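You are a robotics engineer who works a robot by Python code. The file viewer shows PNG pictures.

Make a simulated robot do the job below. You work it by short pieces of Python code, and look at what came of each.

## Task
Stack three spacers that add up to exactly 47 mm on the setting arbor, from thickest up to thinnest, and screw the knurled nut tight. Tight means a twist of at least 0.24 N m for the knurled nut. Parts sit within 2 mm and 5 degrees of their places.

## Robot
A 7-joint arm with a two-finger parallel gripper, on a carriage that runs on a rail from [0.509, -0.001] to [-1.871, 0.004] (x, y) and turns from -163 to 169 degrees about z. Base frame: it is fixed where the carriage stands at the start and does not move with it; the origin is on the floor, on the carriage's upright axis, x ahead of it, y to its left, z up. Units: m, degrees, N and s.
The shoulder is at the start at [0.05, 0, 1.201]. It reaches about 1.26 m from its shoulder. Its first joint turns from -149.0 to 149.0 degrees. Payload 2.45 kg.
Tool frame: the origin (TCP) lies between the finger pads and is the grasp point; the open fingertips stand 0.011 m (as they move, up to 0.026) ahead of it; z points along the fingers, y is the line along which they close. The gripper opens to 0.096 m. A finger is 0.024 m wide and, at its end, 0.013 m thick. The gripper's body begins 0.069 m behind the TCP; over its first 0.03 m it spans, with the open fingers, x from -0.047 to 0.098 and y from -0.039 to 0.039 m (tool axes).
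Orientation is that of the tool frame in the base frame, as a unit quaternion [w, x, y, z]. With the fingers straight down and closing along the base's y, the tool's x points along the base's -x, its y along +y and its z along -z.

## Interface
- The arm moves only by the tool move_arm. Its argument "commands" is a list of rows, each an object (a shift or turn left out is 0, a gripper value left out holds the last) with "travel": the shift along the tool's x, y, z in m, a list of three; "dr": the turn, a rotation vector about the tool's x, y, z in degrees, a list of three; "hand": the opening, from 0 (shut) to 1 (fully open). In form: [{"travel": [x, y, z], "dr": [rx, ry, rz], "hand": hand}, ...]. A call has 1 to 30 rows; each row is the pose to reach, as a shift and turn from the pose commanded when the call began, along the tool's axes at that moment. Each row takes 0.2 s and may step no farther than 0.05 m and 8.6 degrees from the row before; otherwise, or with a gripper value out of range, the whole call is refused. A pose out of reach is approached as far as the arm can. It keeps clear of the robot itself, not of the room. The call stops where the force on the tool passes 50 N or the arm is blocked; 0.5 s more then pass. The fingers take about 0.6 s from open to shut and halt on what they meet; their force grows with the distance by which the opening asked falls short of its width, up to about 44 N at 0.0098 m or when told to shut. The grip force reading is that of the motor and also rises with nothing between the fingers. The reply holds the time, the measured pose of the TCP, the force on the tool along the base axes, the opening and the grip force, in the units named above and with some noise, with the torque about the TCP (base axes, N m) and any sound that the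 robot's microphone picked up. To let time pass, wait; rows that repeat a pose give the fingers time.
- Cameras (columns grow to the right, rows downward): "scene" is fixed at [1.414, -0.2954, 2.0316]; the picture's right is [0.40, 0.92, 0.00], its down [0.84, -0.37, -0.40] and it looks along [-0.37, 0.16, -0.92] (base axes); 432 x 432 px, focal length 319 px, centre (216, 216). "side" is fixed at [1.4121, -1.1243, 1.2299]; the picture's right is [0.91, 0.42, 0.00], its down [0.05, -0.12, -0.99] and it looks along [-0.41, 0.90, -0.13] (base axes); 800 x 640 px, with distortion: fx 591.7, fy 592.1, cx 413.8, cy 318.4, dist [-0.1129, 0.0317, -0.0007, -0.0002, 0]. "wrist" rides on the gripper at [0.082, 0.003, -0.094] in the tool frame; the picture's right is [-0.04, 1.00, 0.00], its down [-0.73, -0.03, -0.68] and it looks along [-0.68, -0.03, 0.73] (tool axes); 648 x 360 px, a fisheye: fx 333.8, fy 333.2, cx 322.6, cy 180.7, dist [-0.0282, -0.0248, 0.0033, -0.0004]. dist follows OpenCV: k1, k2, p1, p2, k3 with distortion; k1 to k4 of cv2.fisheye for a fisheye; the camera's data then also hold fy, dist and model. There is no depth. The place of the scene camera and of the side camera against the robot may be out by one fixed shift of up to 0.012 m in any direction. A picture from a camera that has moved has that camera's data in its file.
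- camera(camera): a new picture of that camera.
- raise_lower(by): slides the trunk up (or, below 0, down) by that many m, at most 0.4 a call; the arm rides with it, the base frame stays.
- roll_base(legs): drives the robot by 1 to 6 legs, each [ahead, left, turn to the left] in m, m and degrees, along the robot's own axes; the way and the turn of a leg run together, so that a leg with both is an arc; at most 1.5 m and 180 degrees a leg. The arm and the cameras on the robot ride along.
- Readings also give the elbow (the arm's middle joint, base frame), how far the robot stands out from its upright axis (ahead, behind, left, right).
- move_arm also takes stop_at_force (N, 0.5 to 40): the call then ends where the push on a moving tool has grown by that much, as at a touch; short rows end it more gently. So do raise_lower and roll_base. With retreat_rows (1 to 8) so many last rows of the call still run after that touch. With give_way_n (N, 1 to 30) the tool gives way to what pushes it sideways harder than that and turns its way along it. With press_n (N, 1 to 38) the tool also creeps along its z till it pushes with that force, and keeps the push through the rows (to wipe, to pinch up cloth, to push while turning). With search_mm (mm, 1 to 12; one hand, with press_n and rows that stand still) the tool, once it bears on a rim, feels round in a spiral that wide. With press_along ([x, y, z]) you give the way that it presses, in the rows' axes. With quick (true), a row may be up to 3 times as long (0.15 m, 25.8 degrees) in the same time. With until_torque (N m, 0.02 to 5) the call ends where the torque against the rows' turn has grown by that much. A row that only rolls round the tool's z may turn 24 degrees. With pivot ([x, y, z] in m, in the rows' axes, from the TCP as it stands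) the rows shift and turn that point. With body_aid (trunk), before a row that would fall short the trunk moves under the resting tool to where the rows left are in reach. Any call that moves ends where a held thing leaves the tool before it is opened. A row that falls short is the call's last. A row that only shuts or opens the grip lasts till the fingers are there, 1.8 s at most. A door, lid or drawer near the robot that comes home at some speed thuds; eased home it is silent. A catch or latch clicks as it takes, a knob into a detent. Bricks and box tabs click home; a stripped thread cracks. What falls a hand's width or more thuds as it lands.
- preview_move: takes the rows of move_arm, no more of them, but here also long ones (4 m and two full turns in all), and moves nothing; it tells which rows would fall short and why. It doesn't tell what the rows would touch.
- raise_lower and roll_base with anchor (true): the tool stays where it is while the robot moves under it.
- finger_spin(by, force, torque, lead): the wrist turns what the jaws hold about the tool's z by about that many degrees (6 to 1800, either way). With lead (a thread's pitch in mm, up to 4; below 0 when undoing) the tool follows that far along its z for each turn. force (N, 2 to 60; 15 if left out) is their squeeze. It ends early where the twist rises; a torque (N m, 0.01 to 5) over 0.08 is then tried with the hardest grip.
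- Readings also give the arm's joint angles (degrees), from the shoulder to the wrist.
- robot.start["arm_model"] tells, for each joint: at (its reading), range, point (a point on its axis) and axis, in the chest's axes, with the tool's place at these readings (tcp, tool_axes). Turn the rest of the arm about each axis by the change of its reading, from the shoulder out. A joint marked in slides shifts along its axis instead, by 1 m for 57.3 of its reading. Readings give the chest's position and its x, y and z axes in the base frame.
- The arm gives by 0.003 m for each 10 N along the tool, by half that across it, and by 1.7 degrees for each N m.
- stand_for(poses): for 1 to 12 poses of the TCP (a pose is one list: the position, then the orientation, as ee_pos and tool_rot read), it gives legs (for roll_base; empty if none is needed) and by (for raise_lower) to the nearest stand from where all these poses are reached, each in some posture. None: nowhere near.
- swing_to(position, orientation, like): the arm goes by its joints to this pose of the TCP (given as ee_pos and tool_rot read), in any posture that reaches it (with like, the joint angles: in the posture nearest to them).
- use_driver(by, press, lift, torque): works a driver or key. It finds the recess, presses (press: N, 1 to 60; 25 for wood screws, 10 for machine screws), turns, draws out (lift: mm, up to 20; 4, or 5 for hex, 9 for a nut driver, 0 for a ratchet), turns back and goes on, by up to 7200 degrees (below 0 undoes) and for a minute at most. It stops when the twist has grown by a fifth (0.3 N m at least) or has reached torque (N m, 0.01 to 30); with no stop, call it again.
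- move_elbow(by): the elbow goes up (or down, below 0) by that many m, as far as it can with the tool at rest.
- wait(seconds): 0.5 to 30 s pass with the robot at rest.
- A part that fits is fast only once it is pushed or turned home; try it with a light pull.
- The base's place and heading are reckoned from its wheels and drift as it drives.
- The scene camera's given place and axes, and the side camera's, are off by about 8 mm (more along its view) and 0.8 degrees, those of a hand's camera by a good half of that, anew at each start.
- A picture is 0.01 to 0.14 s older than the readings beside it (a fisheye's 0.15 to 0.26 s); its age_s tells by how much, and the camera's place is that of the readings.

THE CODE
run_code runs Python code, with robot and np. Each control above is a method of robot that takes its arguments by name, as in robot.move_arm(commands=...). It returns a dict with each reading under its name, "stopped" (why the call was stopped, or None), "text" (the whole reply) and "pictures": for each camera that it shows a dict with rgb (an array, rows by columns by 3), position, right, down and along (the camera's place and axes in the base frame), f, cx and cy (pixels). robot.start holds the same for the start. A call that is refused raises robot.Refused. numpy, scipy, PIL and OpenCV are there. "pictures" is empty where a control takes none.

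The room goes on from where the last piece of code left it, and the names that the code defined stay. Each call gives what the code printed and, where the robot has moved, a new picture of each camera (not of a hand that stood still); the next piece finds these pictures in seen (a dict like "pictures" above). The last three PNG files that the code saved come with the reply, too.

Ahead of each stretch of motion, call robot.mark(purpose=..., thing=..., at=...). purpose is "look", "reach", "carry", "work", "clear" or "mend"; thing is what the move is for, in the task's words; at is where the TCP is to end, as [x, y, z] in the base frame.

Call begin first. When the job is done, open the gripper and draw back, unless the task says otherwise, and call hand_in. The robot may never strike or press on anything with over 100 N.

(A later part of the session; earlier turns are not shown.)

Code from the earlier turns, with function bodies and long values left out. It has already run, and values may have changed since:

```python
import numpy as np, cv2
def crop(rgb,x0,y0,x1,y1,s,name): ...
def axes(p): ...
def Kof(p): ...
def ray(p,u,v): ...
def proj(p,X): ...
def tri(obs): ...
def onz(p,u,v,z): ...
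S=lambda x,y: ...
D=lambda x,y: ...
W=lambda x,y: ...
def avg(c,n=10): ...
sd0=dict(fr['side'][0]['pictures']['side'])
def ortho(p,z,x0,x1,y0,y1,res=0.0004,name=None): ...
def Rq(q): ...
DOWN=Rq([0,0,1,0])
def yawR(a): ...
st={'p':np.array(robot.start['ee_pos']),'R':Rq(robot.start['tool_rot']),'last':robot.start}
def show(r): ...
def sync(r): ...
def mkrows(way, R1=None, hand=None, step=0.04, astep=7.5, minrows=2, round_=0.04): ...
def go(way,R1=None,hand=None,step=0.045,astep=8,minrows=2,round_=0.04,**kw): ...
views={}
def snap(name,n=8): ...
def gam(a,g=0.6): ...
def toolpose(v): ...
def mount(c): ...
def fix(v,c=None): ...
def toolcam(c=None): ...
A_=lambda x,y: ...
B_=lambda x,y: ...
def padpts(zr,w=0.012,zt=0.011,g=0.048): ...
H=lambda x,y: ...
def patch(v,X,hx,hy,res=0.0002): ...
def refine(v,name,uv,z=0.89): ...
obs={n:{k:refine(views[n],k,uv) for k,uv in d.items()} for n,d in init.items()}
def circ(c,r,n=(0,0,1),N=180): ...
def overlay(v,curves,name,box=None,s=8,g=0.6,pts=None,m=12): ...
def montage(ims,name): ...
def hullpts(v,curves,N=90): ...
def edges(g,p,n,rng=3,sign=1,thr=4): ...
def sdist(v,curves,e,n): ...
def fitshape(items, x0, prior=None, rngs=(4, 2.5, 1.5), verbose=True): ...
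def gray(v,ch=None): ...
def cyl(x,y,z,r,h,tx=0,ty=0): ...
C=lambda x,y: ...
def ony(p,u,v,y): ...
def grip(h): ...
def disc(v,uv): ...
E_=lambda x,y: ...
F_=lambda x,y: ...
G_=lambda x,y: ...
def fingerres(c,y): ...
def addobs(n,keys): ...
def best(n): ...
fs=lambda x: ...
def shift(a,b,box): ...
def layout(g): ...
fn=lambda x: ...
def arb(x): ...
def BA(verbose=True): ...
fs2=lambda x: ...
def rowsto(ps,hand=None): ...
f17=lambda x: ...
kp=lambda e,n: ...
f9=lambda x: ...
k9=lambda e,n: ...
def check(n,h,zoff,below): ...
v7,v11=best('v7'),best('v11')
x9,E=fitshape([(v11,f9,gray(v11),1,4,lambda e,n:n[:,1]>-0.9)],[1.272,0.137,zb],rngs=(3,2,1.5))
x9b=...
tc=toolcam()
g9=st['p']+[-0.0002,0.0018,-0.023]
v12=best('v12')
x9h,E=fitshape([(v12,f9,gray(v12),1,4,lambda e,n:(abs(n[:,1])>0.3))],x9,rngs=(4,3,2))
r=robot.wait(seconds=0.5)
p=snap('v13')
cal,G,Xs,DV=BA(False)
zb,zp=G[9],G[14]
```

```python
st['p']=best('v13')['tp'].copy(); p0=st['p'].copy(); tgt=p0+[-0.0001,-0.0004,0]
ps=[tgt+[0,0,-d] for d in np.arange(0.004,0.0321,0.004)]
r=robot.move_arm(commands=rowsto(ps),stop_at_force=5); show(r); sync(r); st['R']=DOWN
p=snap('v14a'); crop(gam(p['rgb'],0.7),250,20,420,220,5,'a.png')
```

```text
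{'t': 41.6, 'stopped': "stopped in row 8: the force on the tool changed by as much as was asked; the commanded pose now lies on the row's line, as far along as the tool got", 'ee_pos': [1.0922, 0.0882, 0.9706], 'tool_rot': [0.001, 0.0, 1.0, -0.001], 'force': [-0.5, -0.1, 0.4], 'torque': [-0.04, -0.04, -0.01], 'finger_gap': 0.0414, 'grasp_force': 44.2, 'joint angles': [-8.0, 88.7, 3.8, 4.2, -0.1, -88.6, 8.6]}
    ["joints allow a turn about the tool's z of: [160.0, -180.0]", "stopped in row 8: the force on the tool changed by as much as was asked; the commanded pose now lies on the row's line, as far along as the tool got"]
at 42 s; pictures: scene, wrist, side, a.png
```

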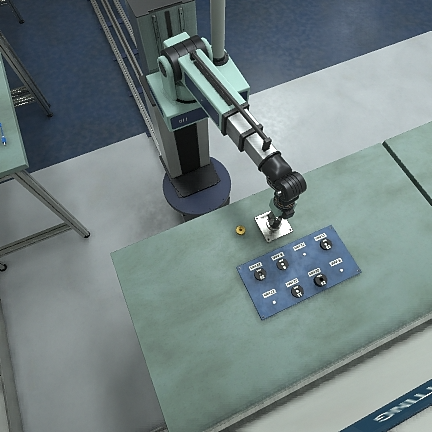

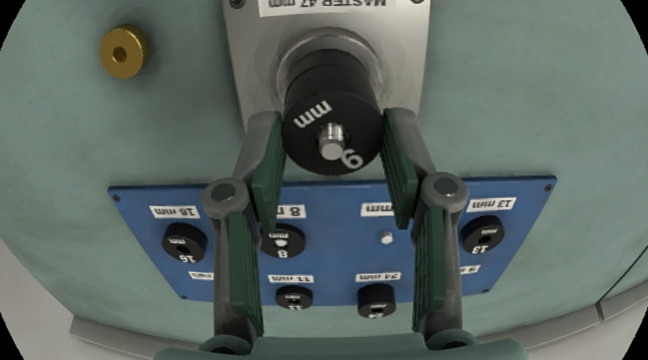

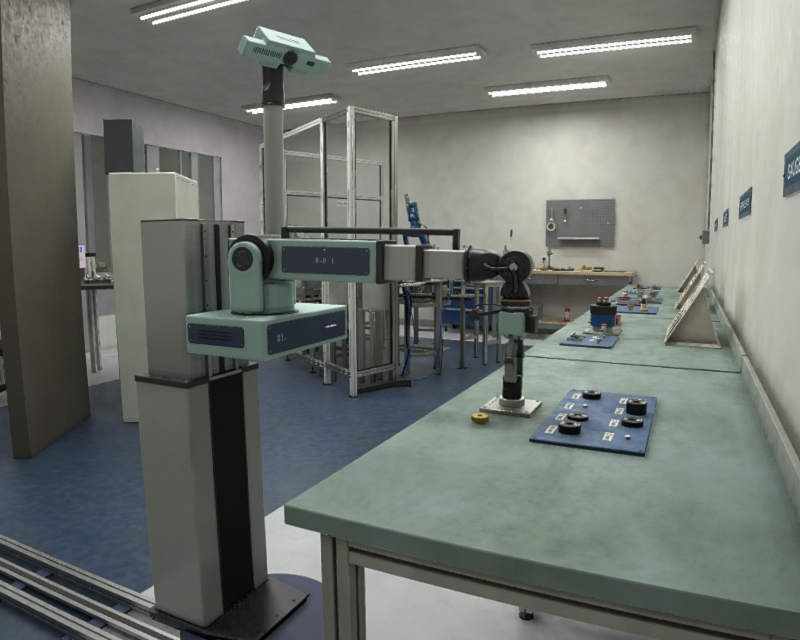

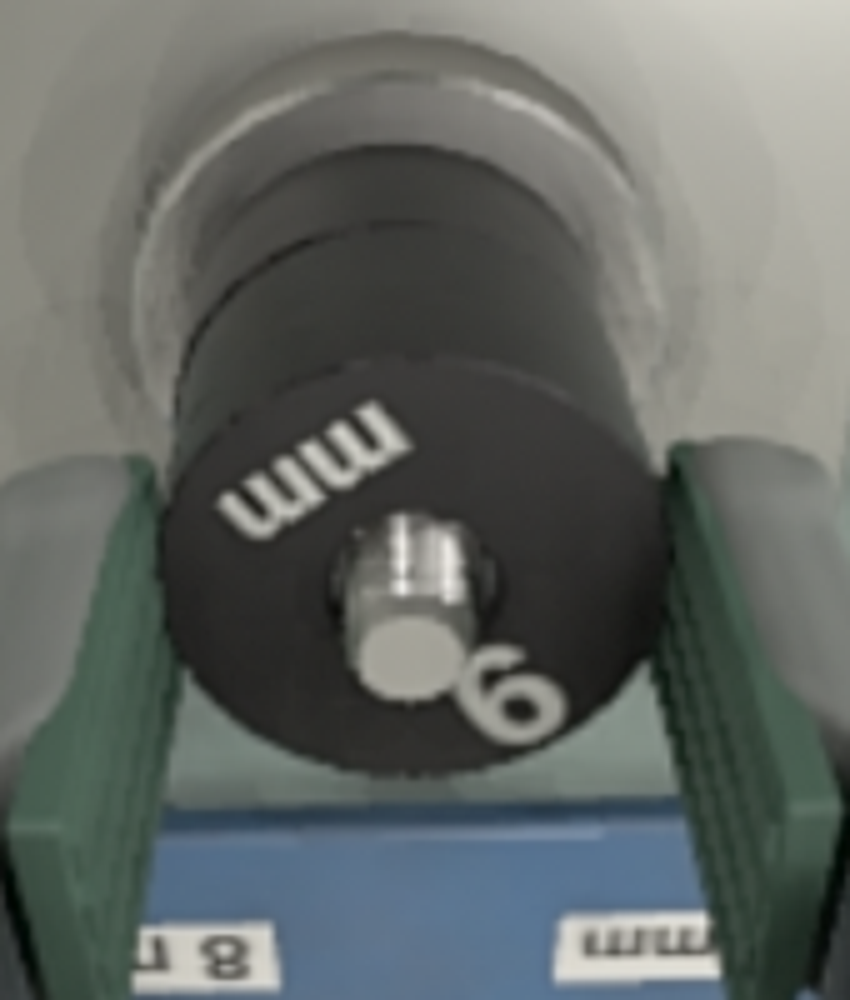

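```python
robot.mark(purpose='clear',thing='9 mm spacer on the arbor',at=[1.091,0.088,1.0])
r=grip(0.62)
p=snap('v14'); print(toolpose(p)[0])
addobs('v14',['bs1','bs2','bs3','bs4','L11','L24','L13'])
cal,G,Xs,DV=BA(); zb,zp=G[9],G[14]
nv={n:best(n) for n in('v1','v6','v10','v13','v14')}
def yel(v):
    a=np.asarray(v['rgb'],np.float32); return np.ascontiguousarray(a[...,0]-a[...,2])
fnut=lambda x:cyl(x[0],x[1],x[2]-x[4],x[3],x[4])
X=onz(nv['v1'],*H(481,97),0.895); print(X)
xn,E=fitshape([(v,fnut,yel(v),-1,4,None) for v in nv.values()],[X[0],X[1],0.895,0.018,0.01],rngs=(5,3,2))
montage([overlay(nv[n],fnut(xn)+[circ(xn[:3],0.005)],None,s=7,g=0.8,m=8)[0] for n in ('v1','v6','v14')],'a.png')
sd14=avg('side',12); crop(gam(sd0['rgb'],0.8),462,402,498,432,24,'b.png')
```

```text
{'t': 42.6, 'stopped': None, 'ee_pos': [1.0922, 0.0882, 0.9706], 'tool_rot': [0.001, -0.001, 1.0, -0.001], 'force': [0.0, 0.9, -0.5], 'torque': [-0.03, 0.01, 0.03], 'finger_gap': 0.0596, 'grasp_force': 0.5, 'joint angles': [-8.0, 88.7, 3.8, 4.2, -0.1, -88.6, 8.6]}
    ['mean force: [0.47, -0.11, -0.05]', "joints allow a turn about the tool's z of: [160.0, -180.0]"]
[1.09115881 0.08859762 0.97095466]
{'bs1': [-0.5, 0.0], 'bs2': [0.4, -0.1], 'bs3': [-0.1, 0.1], 'bs4': [0.2, -0.1], 'L11': [-0.1, 0.2], 'L24': [-0.3, 0.3], 'L13': [3.9, 2.6]}
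rot [ 0.19 -0.28  0.15] [0.05 0.07 0.09] t [-2.6 -3.2  4.9] [0.8 0.2 1.1] cost 67.6
[1.2801, 0.0869, -0.0063, 0.0912, 0.1914, -0.0738, 0.0316, 0.0907, -0.0001, 0.8856, 1.0903, 0.0879, -0.0095, 0.046, 0.8876]
v1 rms 0.21 max 0.66 [1.06   0.0285 1.0306] [-0.26 -2.01  0.44] [-0.04 -0.05 -0.06]
v2 rms 0.17 max 0.34 [1.1709 0.1495 1.0023] [ 0.04 -0.05 -0.15] [-0.04  0.03  0.06]
v5b rms 0.18 max 0.54 [1.0874 0.0906 1.0074] [ 1.01 -1.18  0.87] [-0.01 -0.02  0.01]
v6 rms 0.24 max 0.62 [1.0906 0.0877 0.9338] [ 0.59 -1.46 -0.41] [-0.02 -0.02 -0.03]
v7 rms 0.2 max 0.48 [1.1644 0.1467 0.9467] [0.4  0.59 0.27] [-0.05  0.01  0.02]
v9 rms 0.13 max 0.28 [1.0896 0.0866 0.9984] [0.29 0.44 0.37] [ 0.07  0.05 -0.04]
v10 rms 0.14 max 0.24 [1.0916 0.0883 0.9524] [ 0.49 -0.25 -1.14] [ 0.04  0.02 -0.04]
v11 rms 0.09 max 0.17 [1.2705 0.1349 0.9361] [ 0.45 -0.52  0.03] [ 0.04  0.   -0.01]
v13 rms 0.15 max 0.37 [1.0908 0.0883 0.9978] [ 0.4  -0.32  0.31] [-0.01  0.01  0.09]
v14 rms 1.08 max 3.26 [1.0916 0.0884 0.9701] [ 0.44 -0.23 -0.83] [-0.01 -0.04  0.03]
[ 1.05868402 -0.03481791  0.895     ]
[ 1.06   -0.0364  0.8917  0.0169  0.0102] n [71, 90, 89, 87, 90] med res px 0.18
at 43 s; pictures: scene, wrist, side, a.png, b.png
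```

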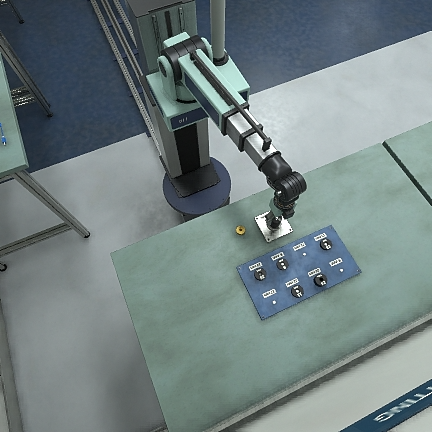

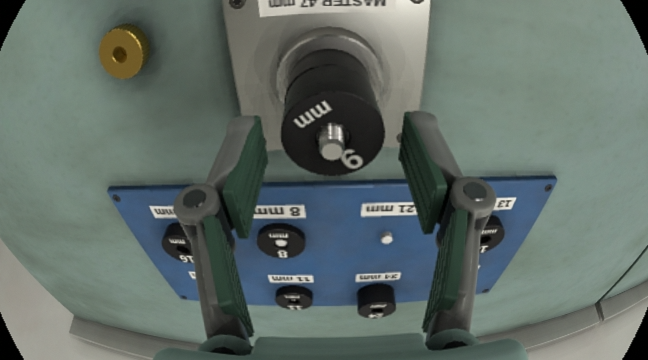

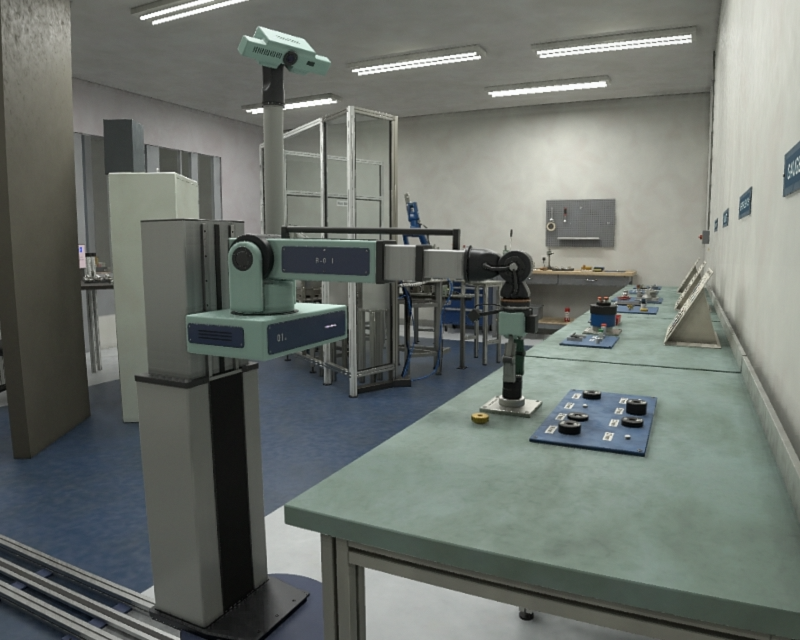

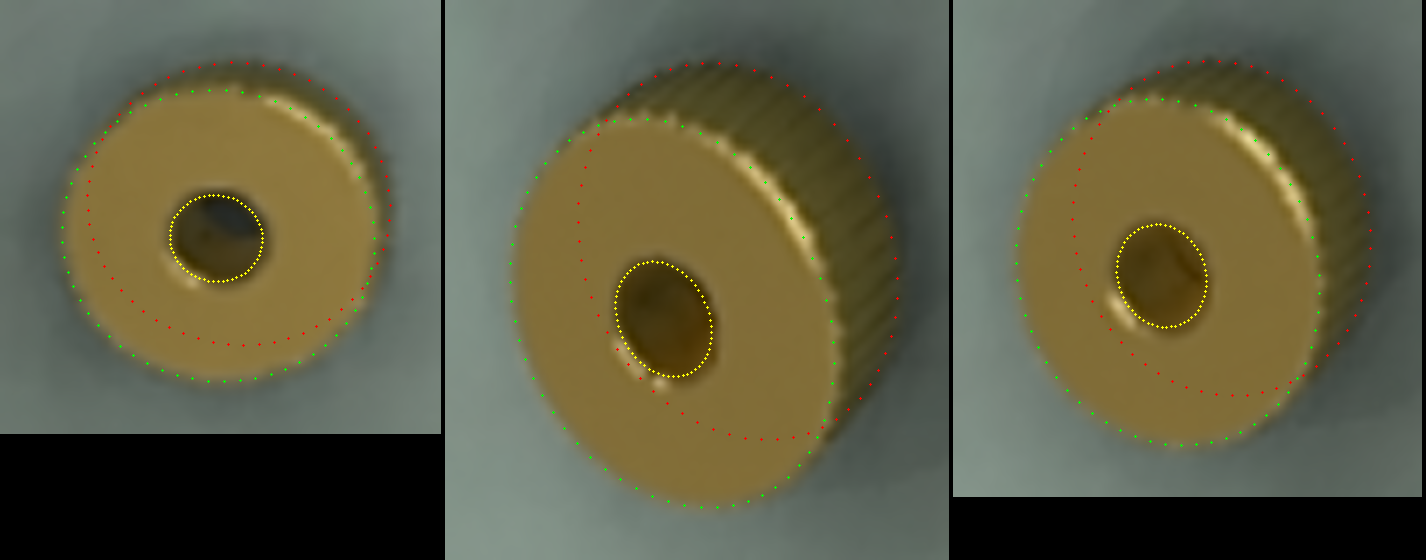

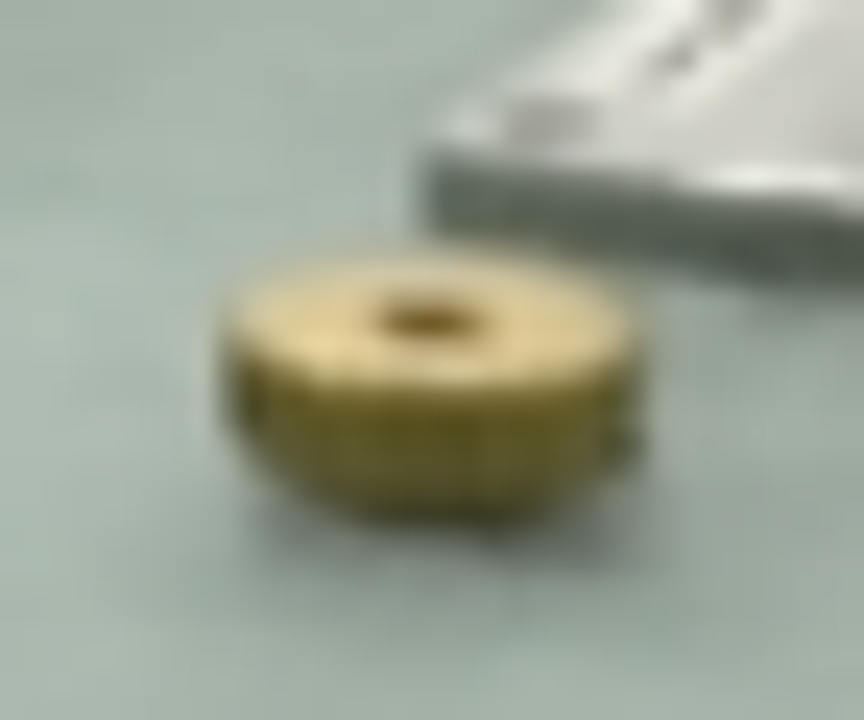

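```python
obs['v14'].pop('L13'); cal,G,Xs,DV=BA(False)
st['p']=best('v14')['tp'].copy(); a=st['p'].copy()
gn=np.array([xn[0],xn[1],0.9085])
robot.mark(purpose='reach',thing='knurled nut',at=[float(v) for v in gn])
r=go([a+[0,0,0.038],[gn[0],gn[1],1.0],gn+[0,0,0.018]],DOWN,hand=0.58,step=0.035,round_=0.03)
r=robot.wait(seconds=0.5); st['last']=r; show(r)
p=snap('v15'); print(toolpose(p)[0],st['p'])
v15=best('v15')
xn2,E=fitshape([(v15,fnut,yel(v15),-1,4,None)],xn,prior=lambda x:[(x[3]-xn[3])/0.00002,(x[4]-xn[4])/0.0001],rngs=(6,3,2))
print(xn2[:3]-v15['tp'])
overlay(v15,fnut(xn2)+[circ(xn2[:3],0.005)],'a.png',s=8,g=0.8,m=15)
# thread pitch from v6
v6=best('v6'); zs=np.arange(0.940,0.964,0.00005)
prof=np.mean([cv2.remap(gray(v6),*[proj(v6,np.c_[np.full_like(zs,G[10]-0.005*np.cos(a_)),np.full_like(zs,G[11]+0.005*np.sin(a_)),zs])[:,k][None].astype(np.float32) for k in(0,1)],cv2.INTER_CUBIC)[0] for a_ in np.linspace(-0.9,0.9,19)],0)
from scipy.signal import find_peaks
print(zs[find_peaks(prof)[0]].round(4))
crop(views['v6']['rgb'],315,175,360,242,14,'b.png')
```

```text
rot [ 0.18 -0.26  0.14] [0.05 0.07 0.09] t [-2.6 -3.2  4.8] [0.8 0.2 1.1] cost 35.2
[1.2801, 0.0869, -0.006, 0.0912, 0.1915, -0.0739, 0.0316, 0.0906, -0.0001, 0.8856, 1.0902, 0.0879, -0.0093, 0.046, 0.8876]
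{'t': 44.9, 'stopped': None, 'ee_pos': [1.0587, -0.0368, 0.9282], 'tool_rot': [0.002, 0.0, 1.0, 0.001], 'force': [0.0, -0.3, -0.7], 'torque': [0.03, 0.0, 0.0], 'finger_gap': 0.0558, 'grasp_force': 0.2, 'joint angles': [4.2, 84.3, 2.8, 3.2, 0.1, -84.1, -3.6]}
    ["joints allow a turn about the tool's z of: [170.0, -160.0]"]
{'t': 45.4, 'stopped': None, 'ee_pos': [1.0586, -0.0364, 0.9279], 'tool_rot': [0.002, 0.0, 1.0, 0.001], 'force': [0.8, -0.5, -0.4], 'torque': [0.0, 0.0, -0.02], 'finger_gap': 0.0558, 'grasp_force': 0.1, 'joint angles': [4.2, 84.2, 2.8, 3.2, 0.1, -84.1, -3.6]}
    ['mean force: [-0.18, -0.01, -0.07]']
[ 1.05772061 -0.0357687   0.9266888 ] [ 1.06004047 -0.03643836  0.9265    ]
[ 1.0594 -0.0366  0.8928  0.0169  0.0101] n [88] med res px 0.11
[ 0.00121457 -0.00054063 -0.03453836]
[0.9455 0.9482 0.9487 0.9488 0.9489 0.951  0.9524 0.9553 0.9561 0.9564
 0.9596]
at 45 s; pictures: scene, wrist, side, a.png, b.png
```

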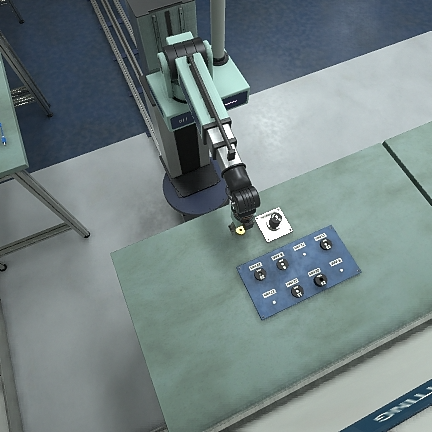

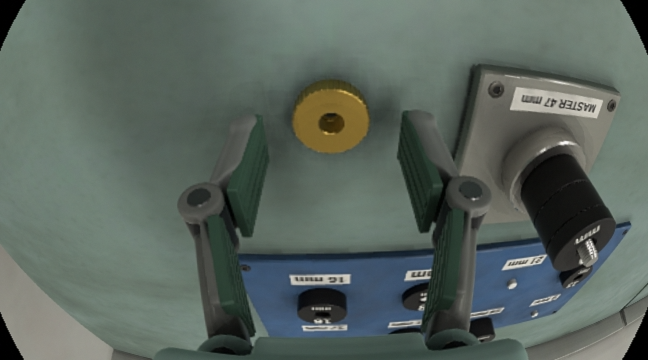

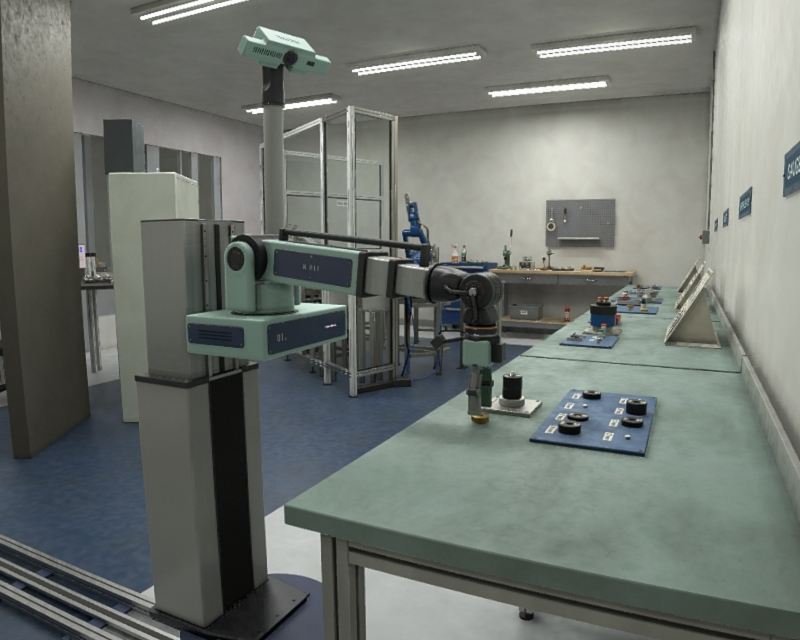

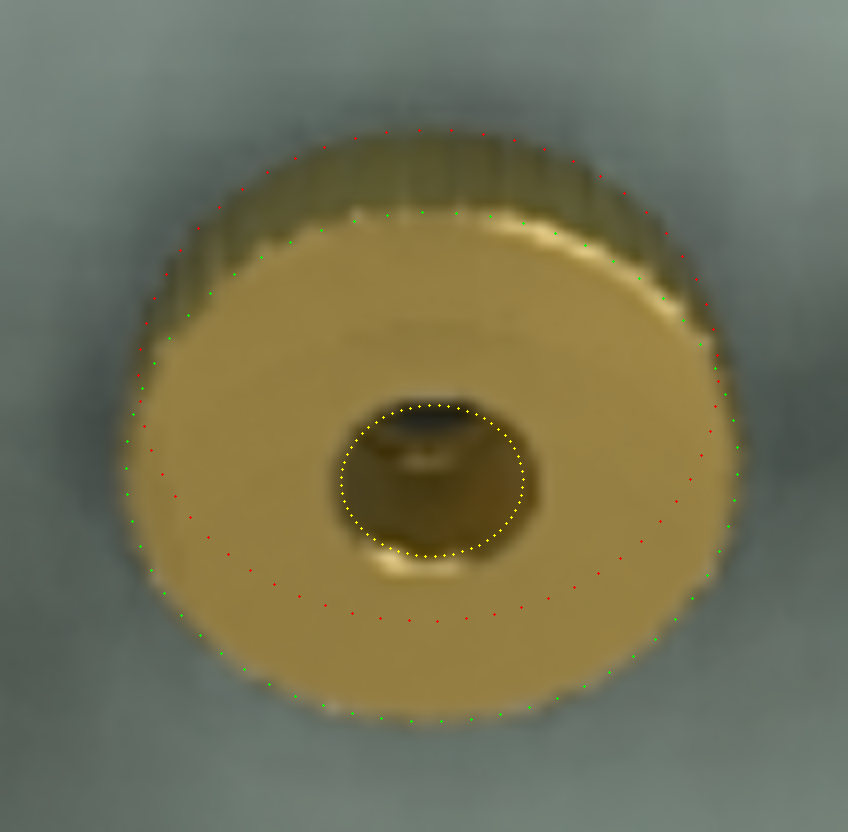

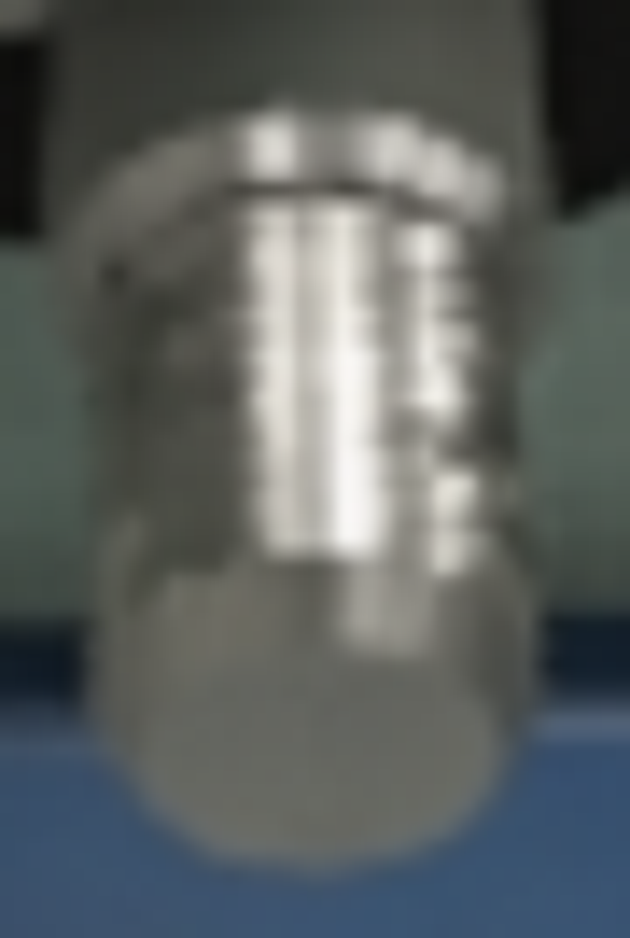

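```python
st['p']=v15['tp'].copy(); gn=st['p']+[0.0009,-0.0005,-0.018]
robot.mark(purpose='reach',thing='knurled nut',at=[float(v) for v in gn])
r=go([gn],None,step=0.01)
r=robot.wait(seconds=0.5); st['last']=r
def nutfit(n,x0,keep=None,pic='a.png'):
    v=best(n); x,E=fitshape([(v,fnut,yel(v),-1,4,keep)],np.r_[v['tp']+x0,xn[3:]],prior=lambda x:[(x[3]-xn[3])/0.00002,(x[4]-xn[4])/0.0001],rngs=(6,3,2))
    Rt=toolpose(views[n])[1]; print('nut top in tool axes',(Rt.T@(x[:3]-v['tp'])).round(4),'base',(x[:3]-v['tp']).round(4))
    overlay(v,fnut(x)+[circ(x[:3],0.005)],pic,s=7,g=0.8,m=20); return x
p=snap('v16'); nutfit('v16',np.array([0,0,-0.0165]))
crop(views['v8']['rgb'],15,0,115,60,10,'b.png')
crop(views['v15']['rgb'],570,225,610,275,16,'c.png')
```

```text
{'t': 46.6, 'stopped': None, 'ee_pos': [1.06, -0.0368, 0.9071], 'tool_rot': [0.001, 0.0, 1.0, 0.001], 'force': [-1.3, 0.3, -0.4], 'torque': [-0.01, -0.01, 0.04], 'finger_gap': 0.0558, 'grasp_force': 0.0, 'joint angles': [4.2, 82.2, 2.9, 3.3, 0.2, -82.1, -3.7]}
    ["joints allow a turn about the tool's z of: [170.0, -160.0]"]
[ 1.0604 -0.0361  0.8927  0.0169  0.0101] n [88] med res px 0.11
nut top in tool axes [-0.0004  0.0001  0.0144] base [ 0.0004  0.0001 -0.0144]
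at 47 s; pictures: scene, wrist, side, a.png, b.png, c.png
```

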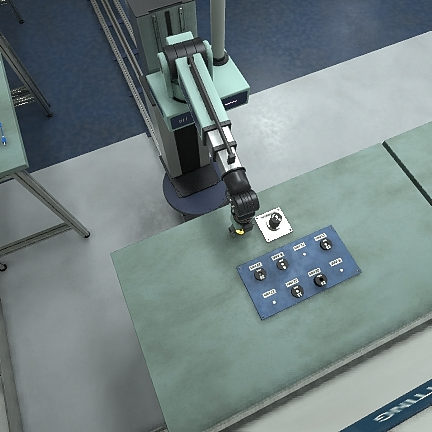

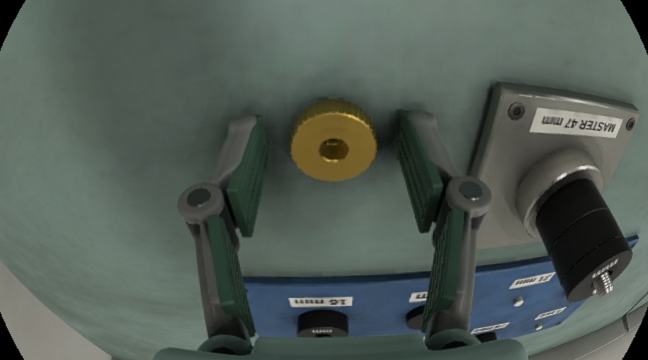

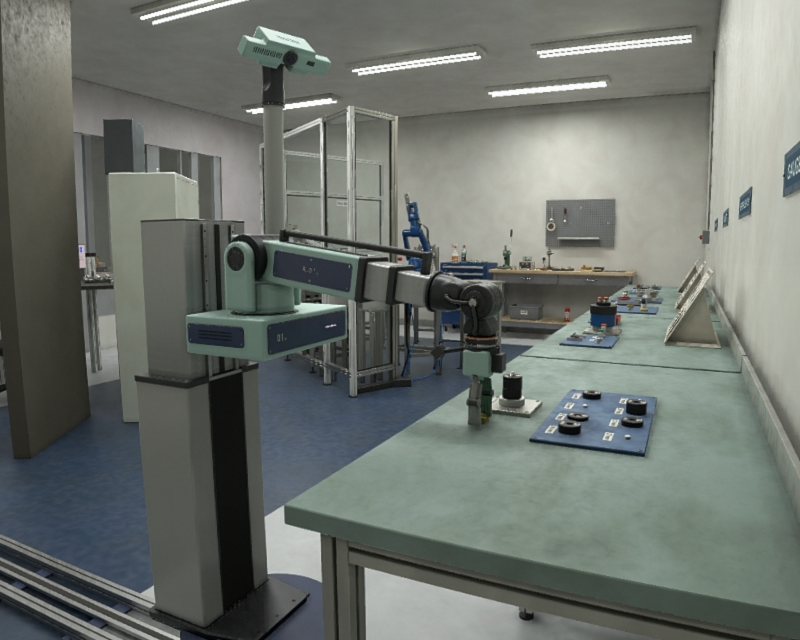

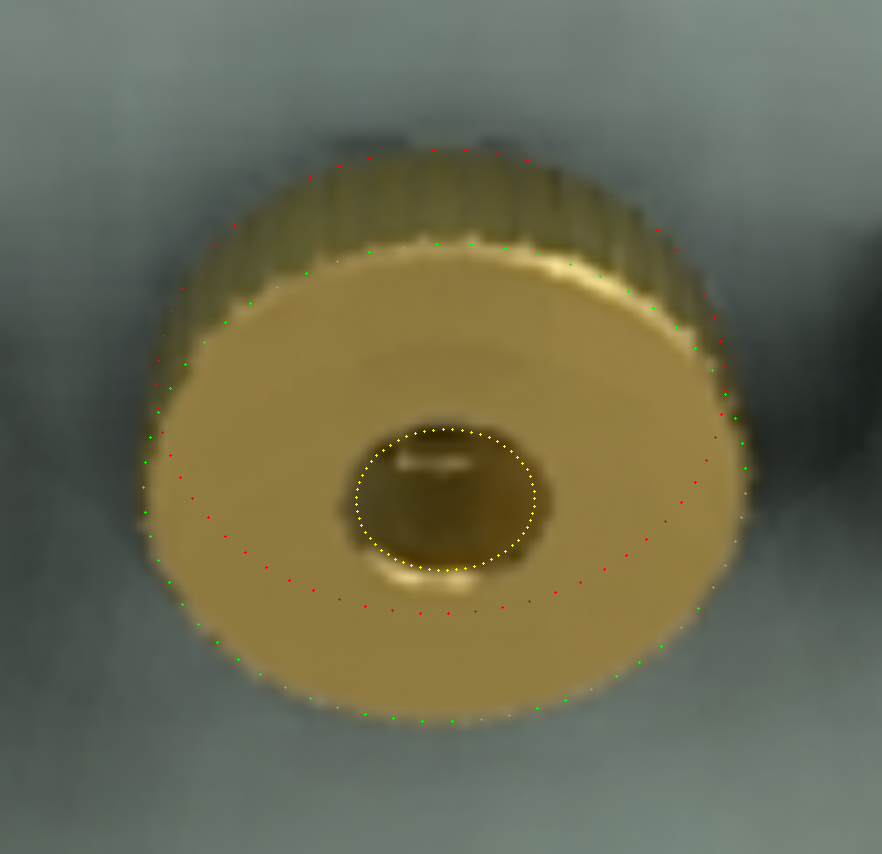

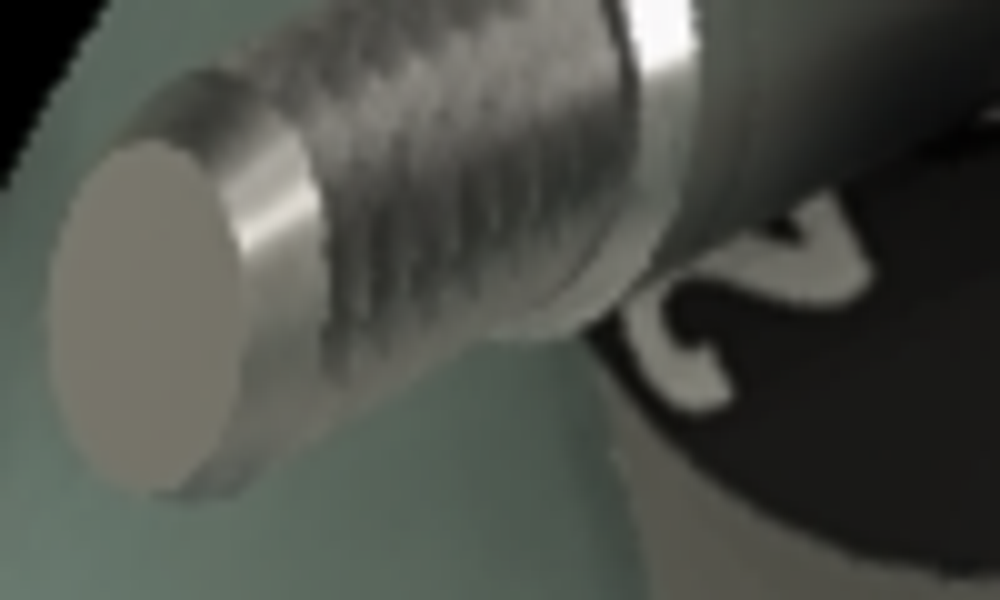

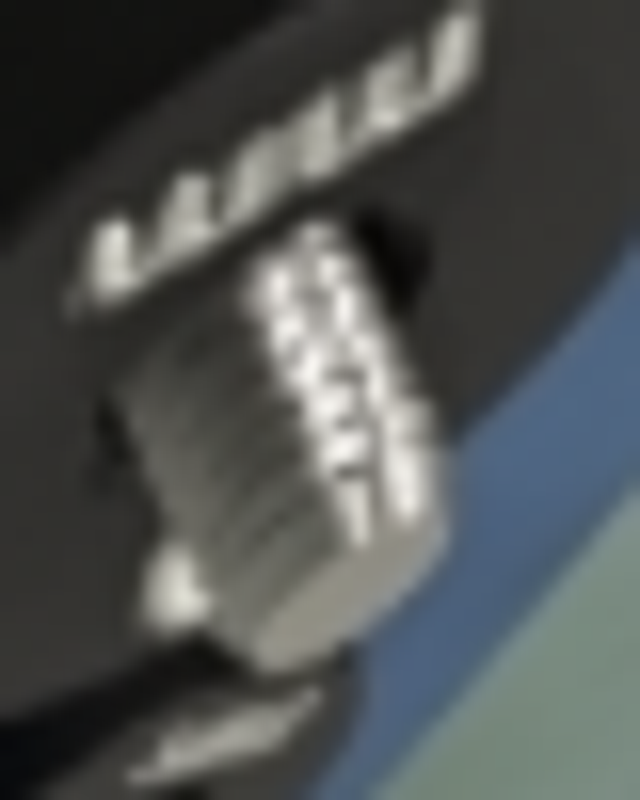

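```python
r=grip(0.22)
p=snap('v17'); nutfit('v17',np.array([0,0,-0.0145]),pic='b.png')
st['p']=best('v17')['tp'].copy(); a=st['p'].copy()
robot.mark(purpose='carry',thing='knurled nut onto the arbor thread',at=[1.090,0.088,0.986])
r=go([a+[0,0,0.1],[1.0898,0.0879,1.007],[1.0898,0.0879,0.997]],DOWN,step=0.035,round_=0.04)
r=robot.wait(seconds=0.5); st['last']=r; show(r)
p=snap('v18'); print(toolpose(p)[0],st['p'])
addobs('v18',['bs1','bs2','bs3','bs4','L11','L24'])
cal,G,Xs,DV=BA(False); zb,zp=G[9],G[14]
x=nutfit('v18',np.array([0,0,-0.0145])); print('nut-arbor',x[:2]-G[10:12],x[2],best('v18')['tp'])
sd18=avg('side',12); crop(gam(sd18['rgb'],0.8),490,345,535,410,14,'c.png')
```

```text
{'t': 47.6, 'stopped': None, 'ee_pos': [1.0603, -0.0373, 0.9078], 'tool_rot': [0.002, 0.0, 1.0, 0.001], 'force': [0.4, 0.3, 0.9], 'torque': [0.0, 0.0, 0.01], 'finger_gap': 0.0336, 'grasp_force': 44.1, 'joint angles': [4.2, 82.3, 2.9, 3.3, 0.1, -82.1, -3.6]}
    ['mean force: [-0.29, 0.82, 1.24]', "joints allow a turn about the tool's z of: [170.0, -160.0]"]
[ 1.0601 -0.0364  0.8935  0.0169  0.0097] n [89] med res px 0.16
nut top in tool axes [0.     0.0001 0.0141] base [-0.      0.0001 -0.0141]
{'t': 50.0, 'stopped': None, 'ee_pos': [1.0915, 0.0881, 0.9993], 'tool_rot': [0.001, 0.001, 1.0, 0.002], 'force': [-0.1, 0.3, -1.3], 'torque': [-0.01, 0.0, 0.0], 'finger_gap': 0.0336, 'grasp_force': 43.9, 'joint angles': [-8.0, 91.4, 3.8, 4.2, 0.1, -91.2, 8.6]}
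    ["joints allow a turn about the tool's z of: [160.0, -180.0]"]
{'t': 50.5, 'stopped': None, 'ee_pos': [1.0916, 0.0883, 0.999], 'tool_rot': [0.001, 0.001, 1.0, 0.001], 'force': [-1.0, -0.1, -0.6], 'torque': [0.0, -0.04, 0.02], 'finger_gap': 0.0336, 'grasp_force': 43.9, 'joint angles': [-8.0, 91.4, 3.8, 4.2, 0.1, -91.2, 8.6]}
    ['mean force: [0.22, 0.09, -1.11]']
[1.09089645 0.08844464 0.99933087] [1.0898 0.0879 0.997 ]
{'bs1': [-1.1, 0.5], 'bs2': [-0.6, 0.7], 'bs3': [-0.9, 0.7], 'bs4': [-0.6, 0.9], 'L11': [-0.5, 0.7], 'L24': [-0.8, 0.8]}
rot [ 0.18 -0.25  0.14] [0.05 0.06 0.09] t [-2.6 -3.2  4.8] [0.8 0.2 1.1] cost 36.9
[1.2802, 0.0868, -0.0061, 0.0912, 0.1915, -0.0739, 0.0316, 0.0906, -0.0001, 0.8856, 1.0902, 0.0878, -0.0094, 0.0461, 0.8877]
[1.0913 0.089  0.9839 0.0169 0.0102] n [87] med res px 0.19
nut top in tool axes [-0.0002  0.      0.0149] base [ 0.0003  0.0001 -0.0149]
nut-arbor [0.00108696 0.0011669 ] 0.9839373021375344 [1.09097779 0.08888413 0.99881413]
at 50 s; pictures: scene, wrist, side, b.png, a.png, c.png
```

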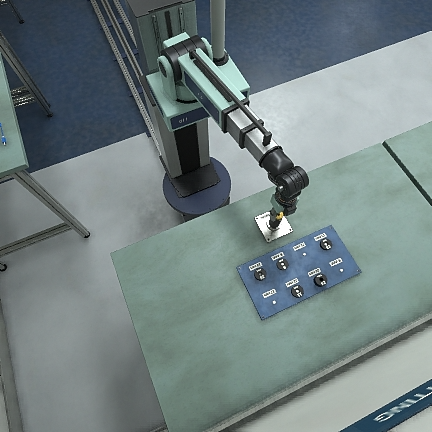

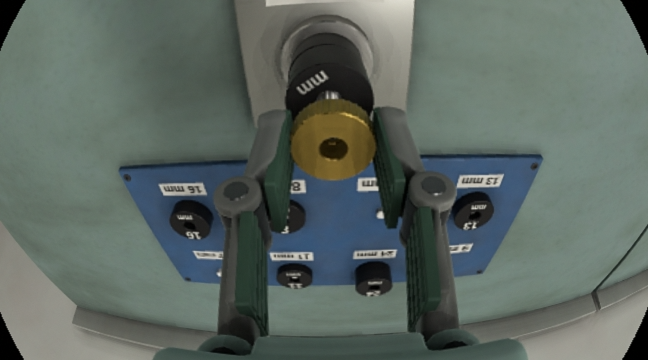

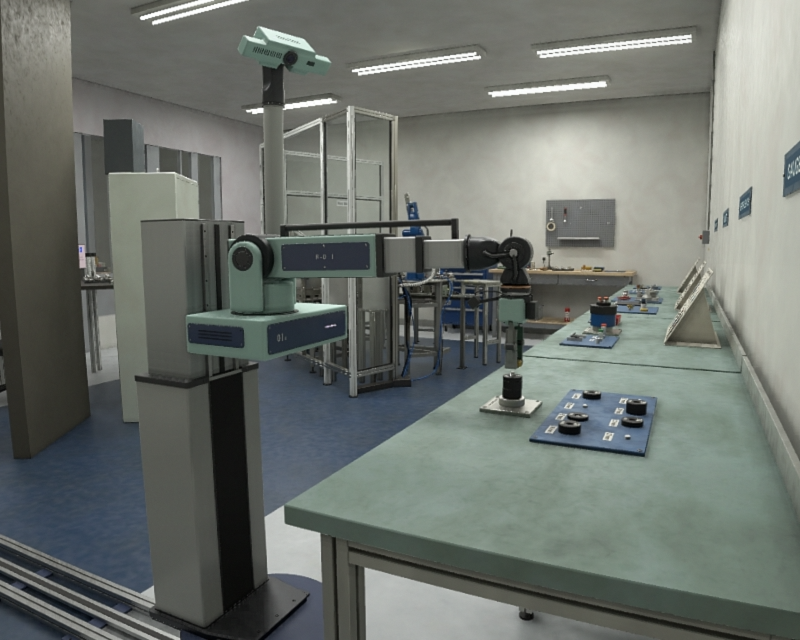

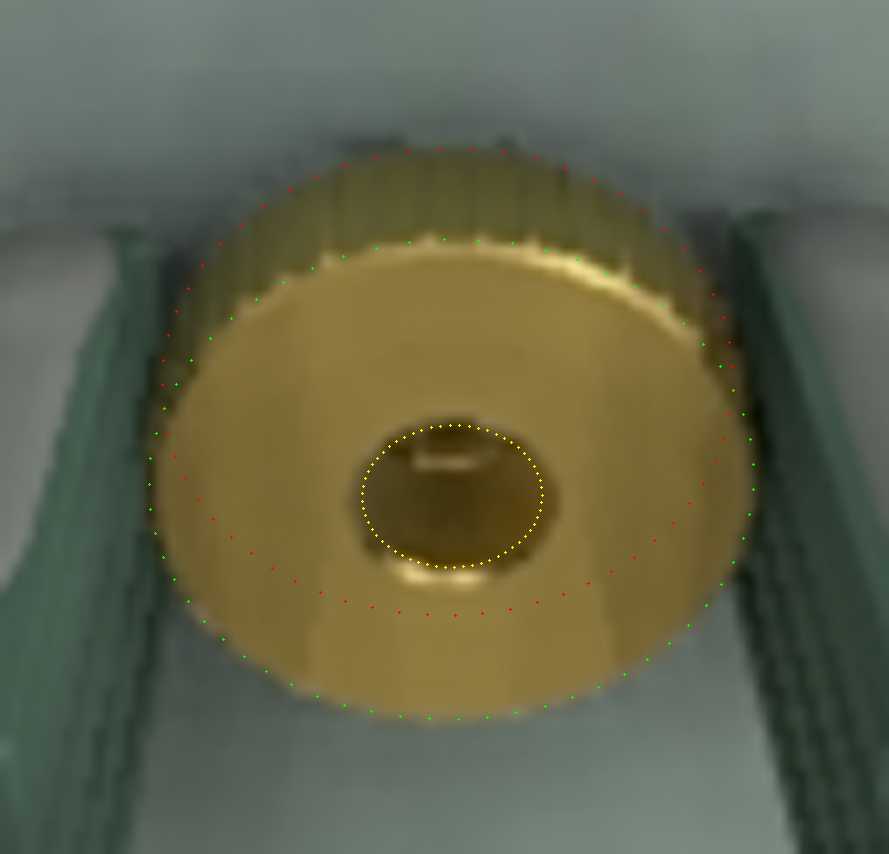

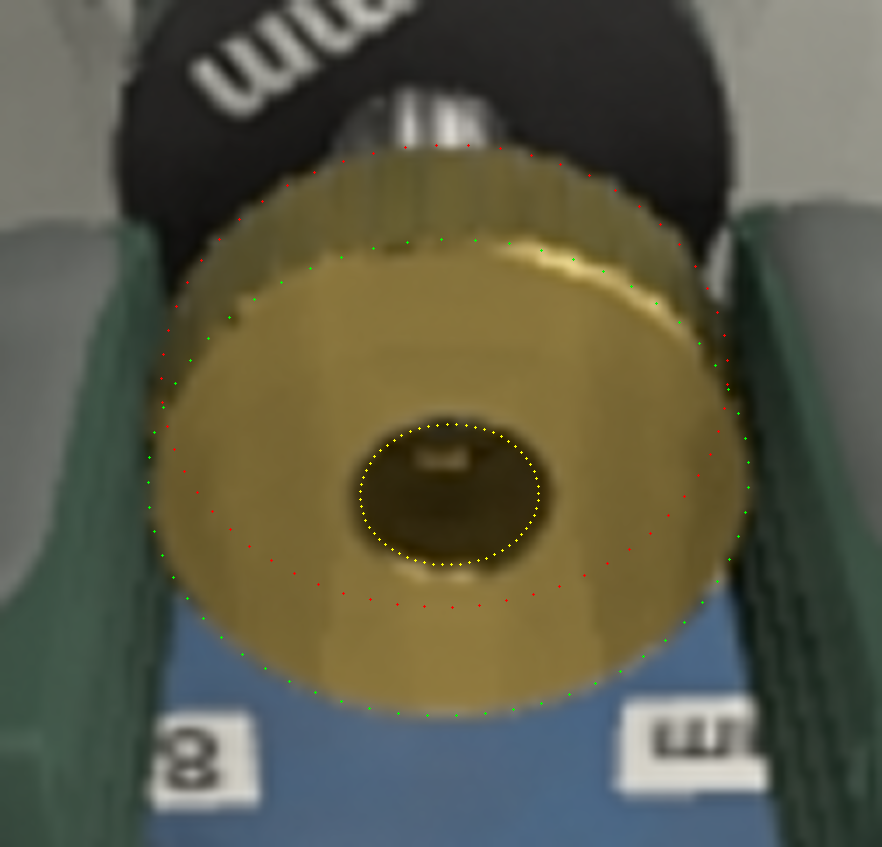

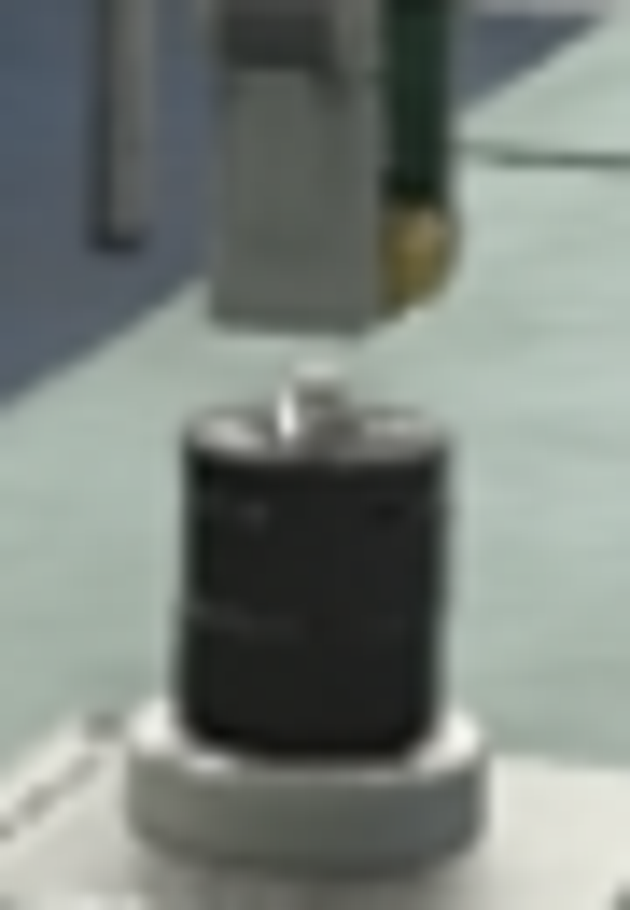

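```python
st['p']=best('v18')['tp'].copy(); p0=st['p'].copy(); tgt=p0+[-0.0012,-0.0011,0]
ps=[tgt+[0,0,-d] for d in (0.003,0.006,0.008,0.010,0.0115,0.013,0.0145,0.016,0.0175,0.019)]
r=robot.move_arm(commands=rowsto(ps),stop_at_force=4); show(r); sync(r); st['R']=DOWN
r=robot.wait(seconds=0.5); st['last']=r; show(r)
p=snap('v19'); print(toolpose(p)[0])
addobs('v19',['bs1','bs2','bs3','bs4','L11','L24'])
cal,G,Xs,DV=BA(False); zb,zp=G[9],G[14]
x=nutfit('v19',np.array([0,0,-0.0145])); print('nut-arbor',x[:2]-G[10:12],x[2],best('v19')['tp'])
sd19=avg('side',12); crop(gam(sd19['rgb'],0.8),490,345,535,410,14,'c.png')
```

```text
{'t': 52.5, 'stopped': "stopped in row 7: the force on the tool changed by as much as was asked; the commanded pose now lies on the row's line, as far along as the tool got", 'ee_pos': [1.0905, 0.0864, 0.9861], 'tool_rot': [0.0, 0.001, 1.0, 0.001], 'force': [-3.5, 1.2, 0.2], 'torque': [-0.05, 0.0, 0.01], 'finger_gap': 0.0331, 'grasp_force': 43.5, 'joint angles': [-7.9, 90.3, 3.7, 4.1, 0.1, -90.2, 8.5]}
    ["joints allow a turn about the tool's z of: [160.0, -180.0]", "stopped in row 7: the force on the tool changed by as much as was asked; the commanded pose now lies on the row's line, as far along as the tool got"]
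{'t': 53.0, 'stopped': None, 'ee_pos': [1.0905, 0.0864, 0.9861], 'tool_rot': [0.0, 0.001, 1.0, 0.001], 'force': [-2.0, 1.2, -0.2], 'torque': [-0.02, 0.03, -0.05], 'finger_gap': 0.0337, 'grasp_force': 44.1, 'joint angles': [-7.9, 90.3, 3.7, 4.1, 0.1, -90.2, 8.5]}
    ['mean force: [-2.5, 1.26, -0.16]']
[1.0889214  0.08704294 0.98749859]
{'bs1': [-0.9, 0.1], 'bs2': [-0.1, 0.1], 'bs3': [-0.6, 0.1], 'bs4': [-0.4, 0.2], 'L11': [-0.8, 0.2], 'L24': [-0.8, 0.2]}
rot [ 0.18 -0.25  0.13] [0.05 0.06 0.09] t [-2.6 -3.3  4.8] [0.8 0.2 1. ] cost 37.7
[1.2802, 0.0867, -0.006, 0.0912, 0.1915, -0.0739, 0.0316, 0.0906, -0.0001, 0.8856, 1.0902, 0.0877, -0.0093, 0.0461, 0.8877]
[1.0896 0.0876 0.9721 0.0169 0.0102] n [88] med res px 0.18
nut top in tool axes [-0.0002  0.      0.0149] base [ 0.0002  0.0001 -0.0149]
nut-arbor [-0.00066796 -0.00011135] 0.9720592481310601 [1.08934333 0.08750161 0.98696705]
at 53 s; pictures: scene, wrist, side, a.png, c.png
```

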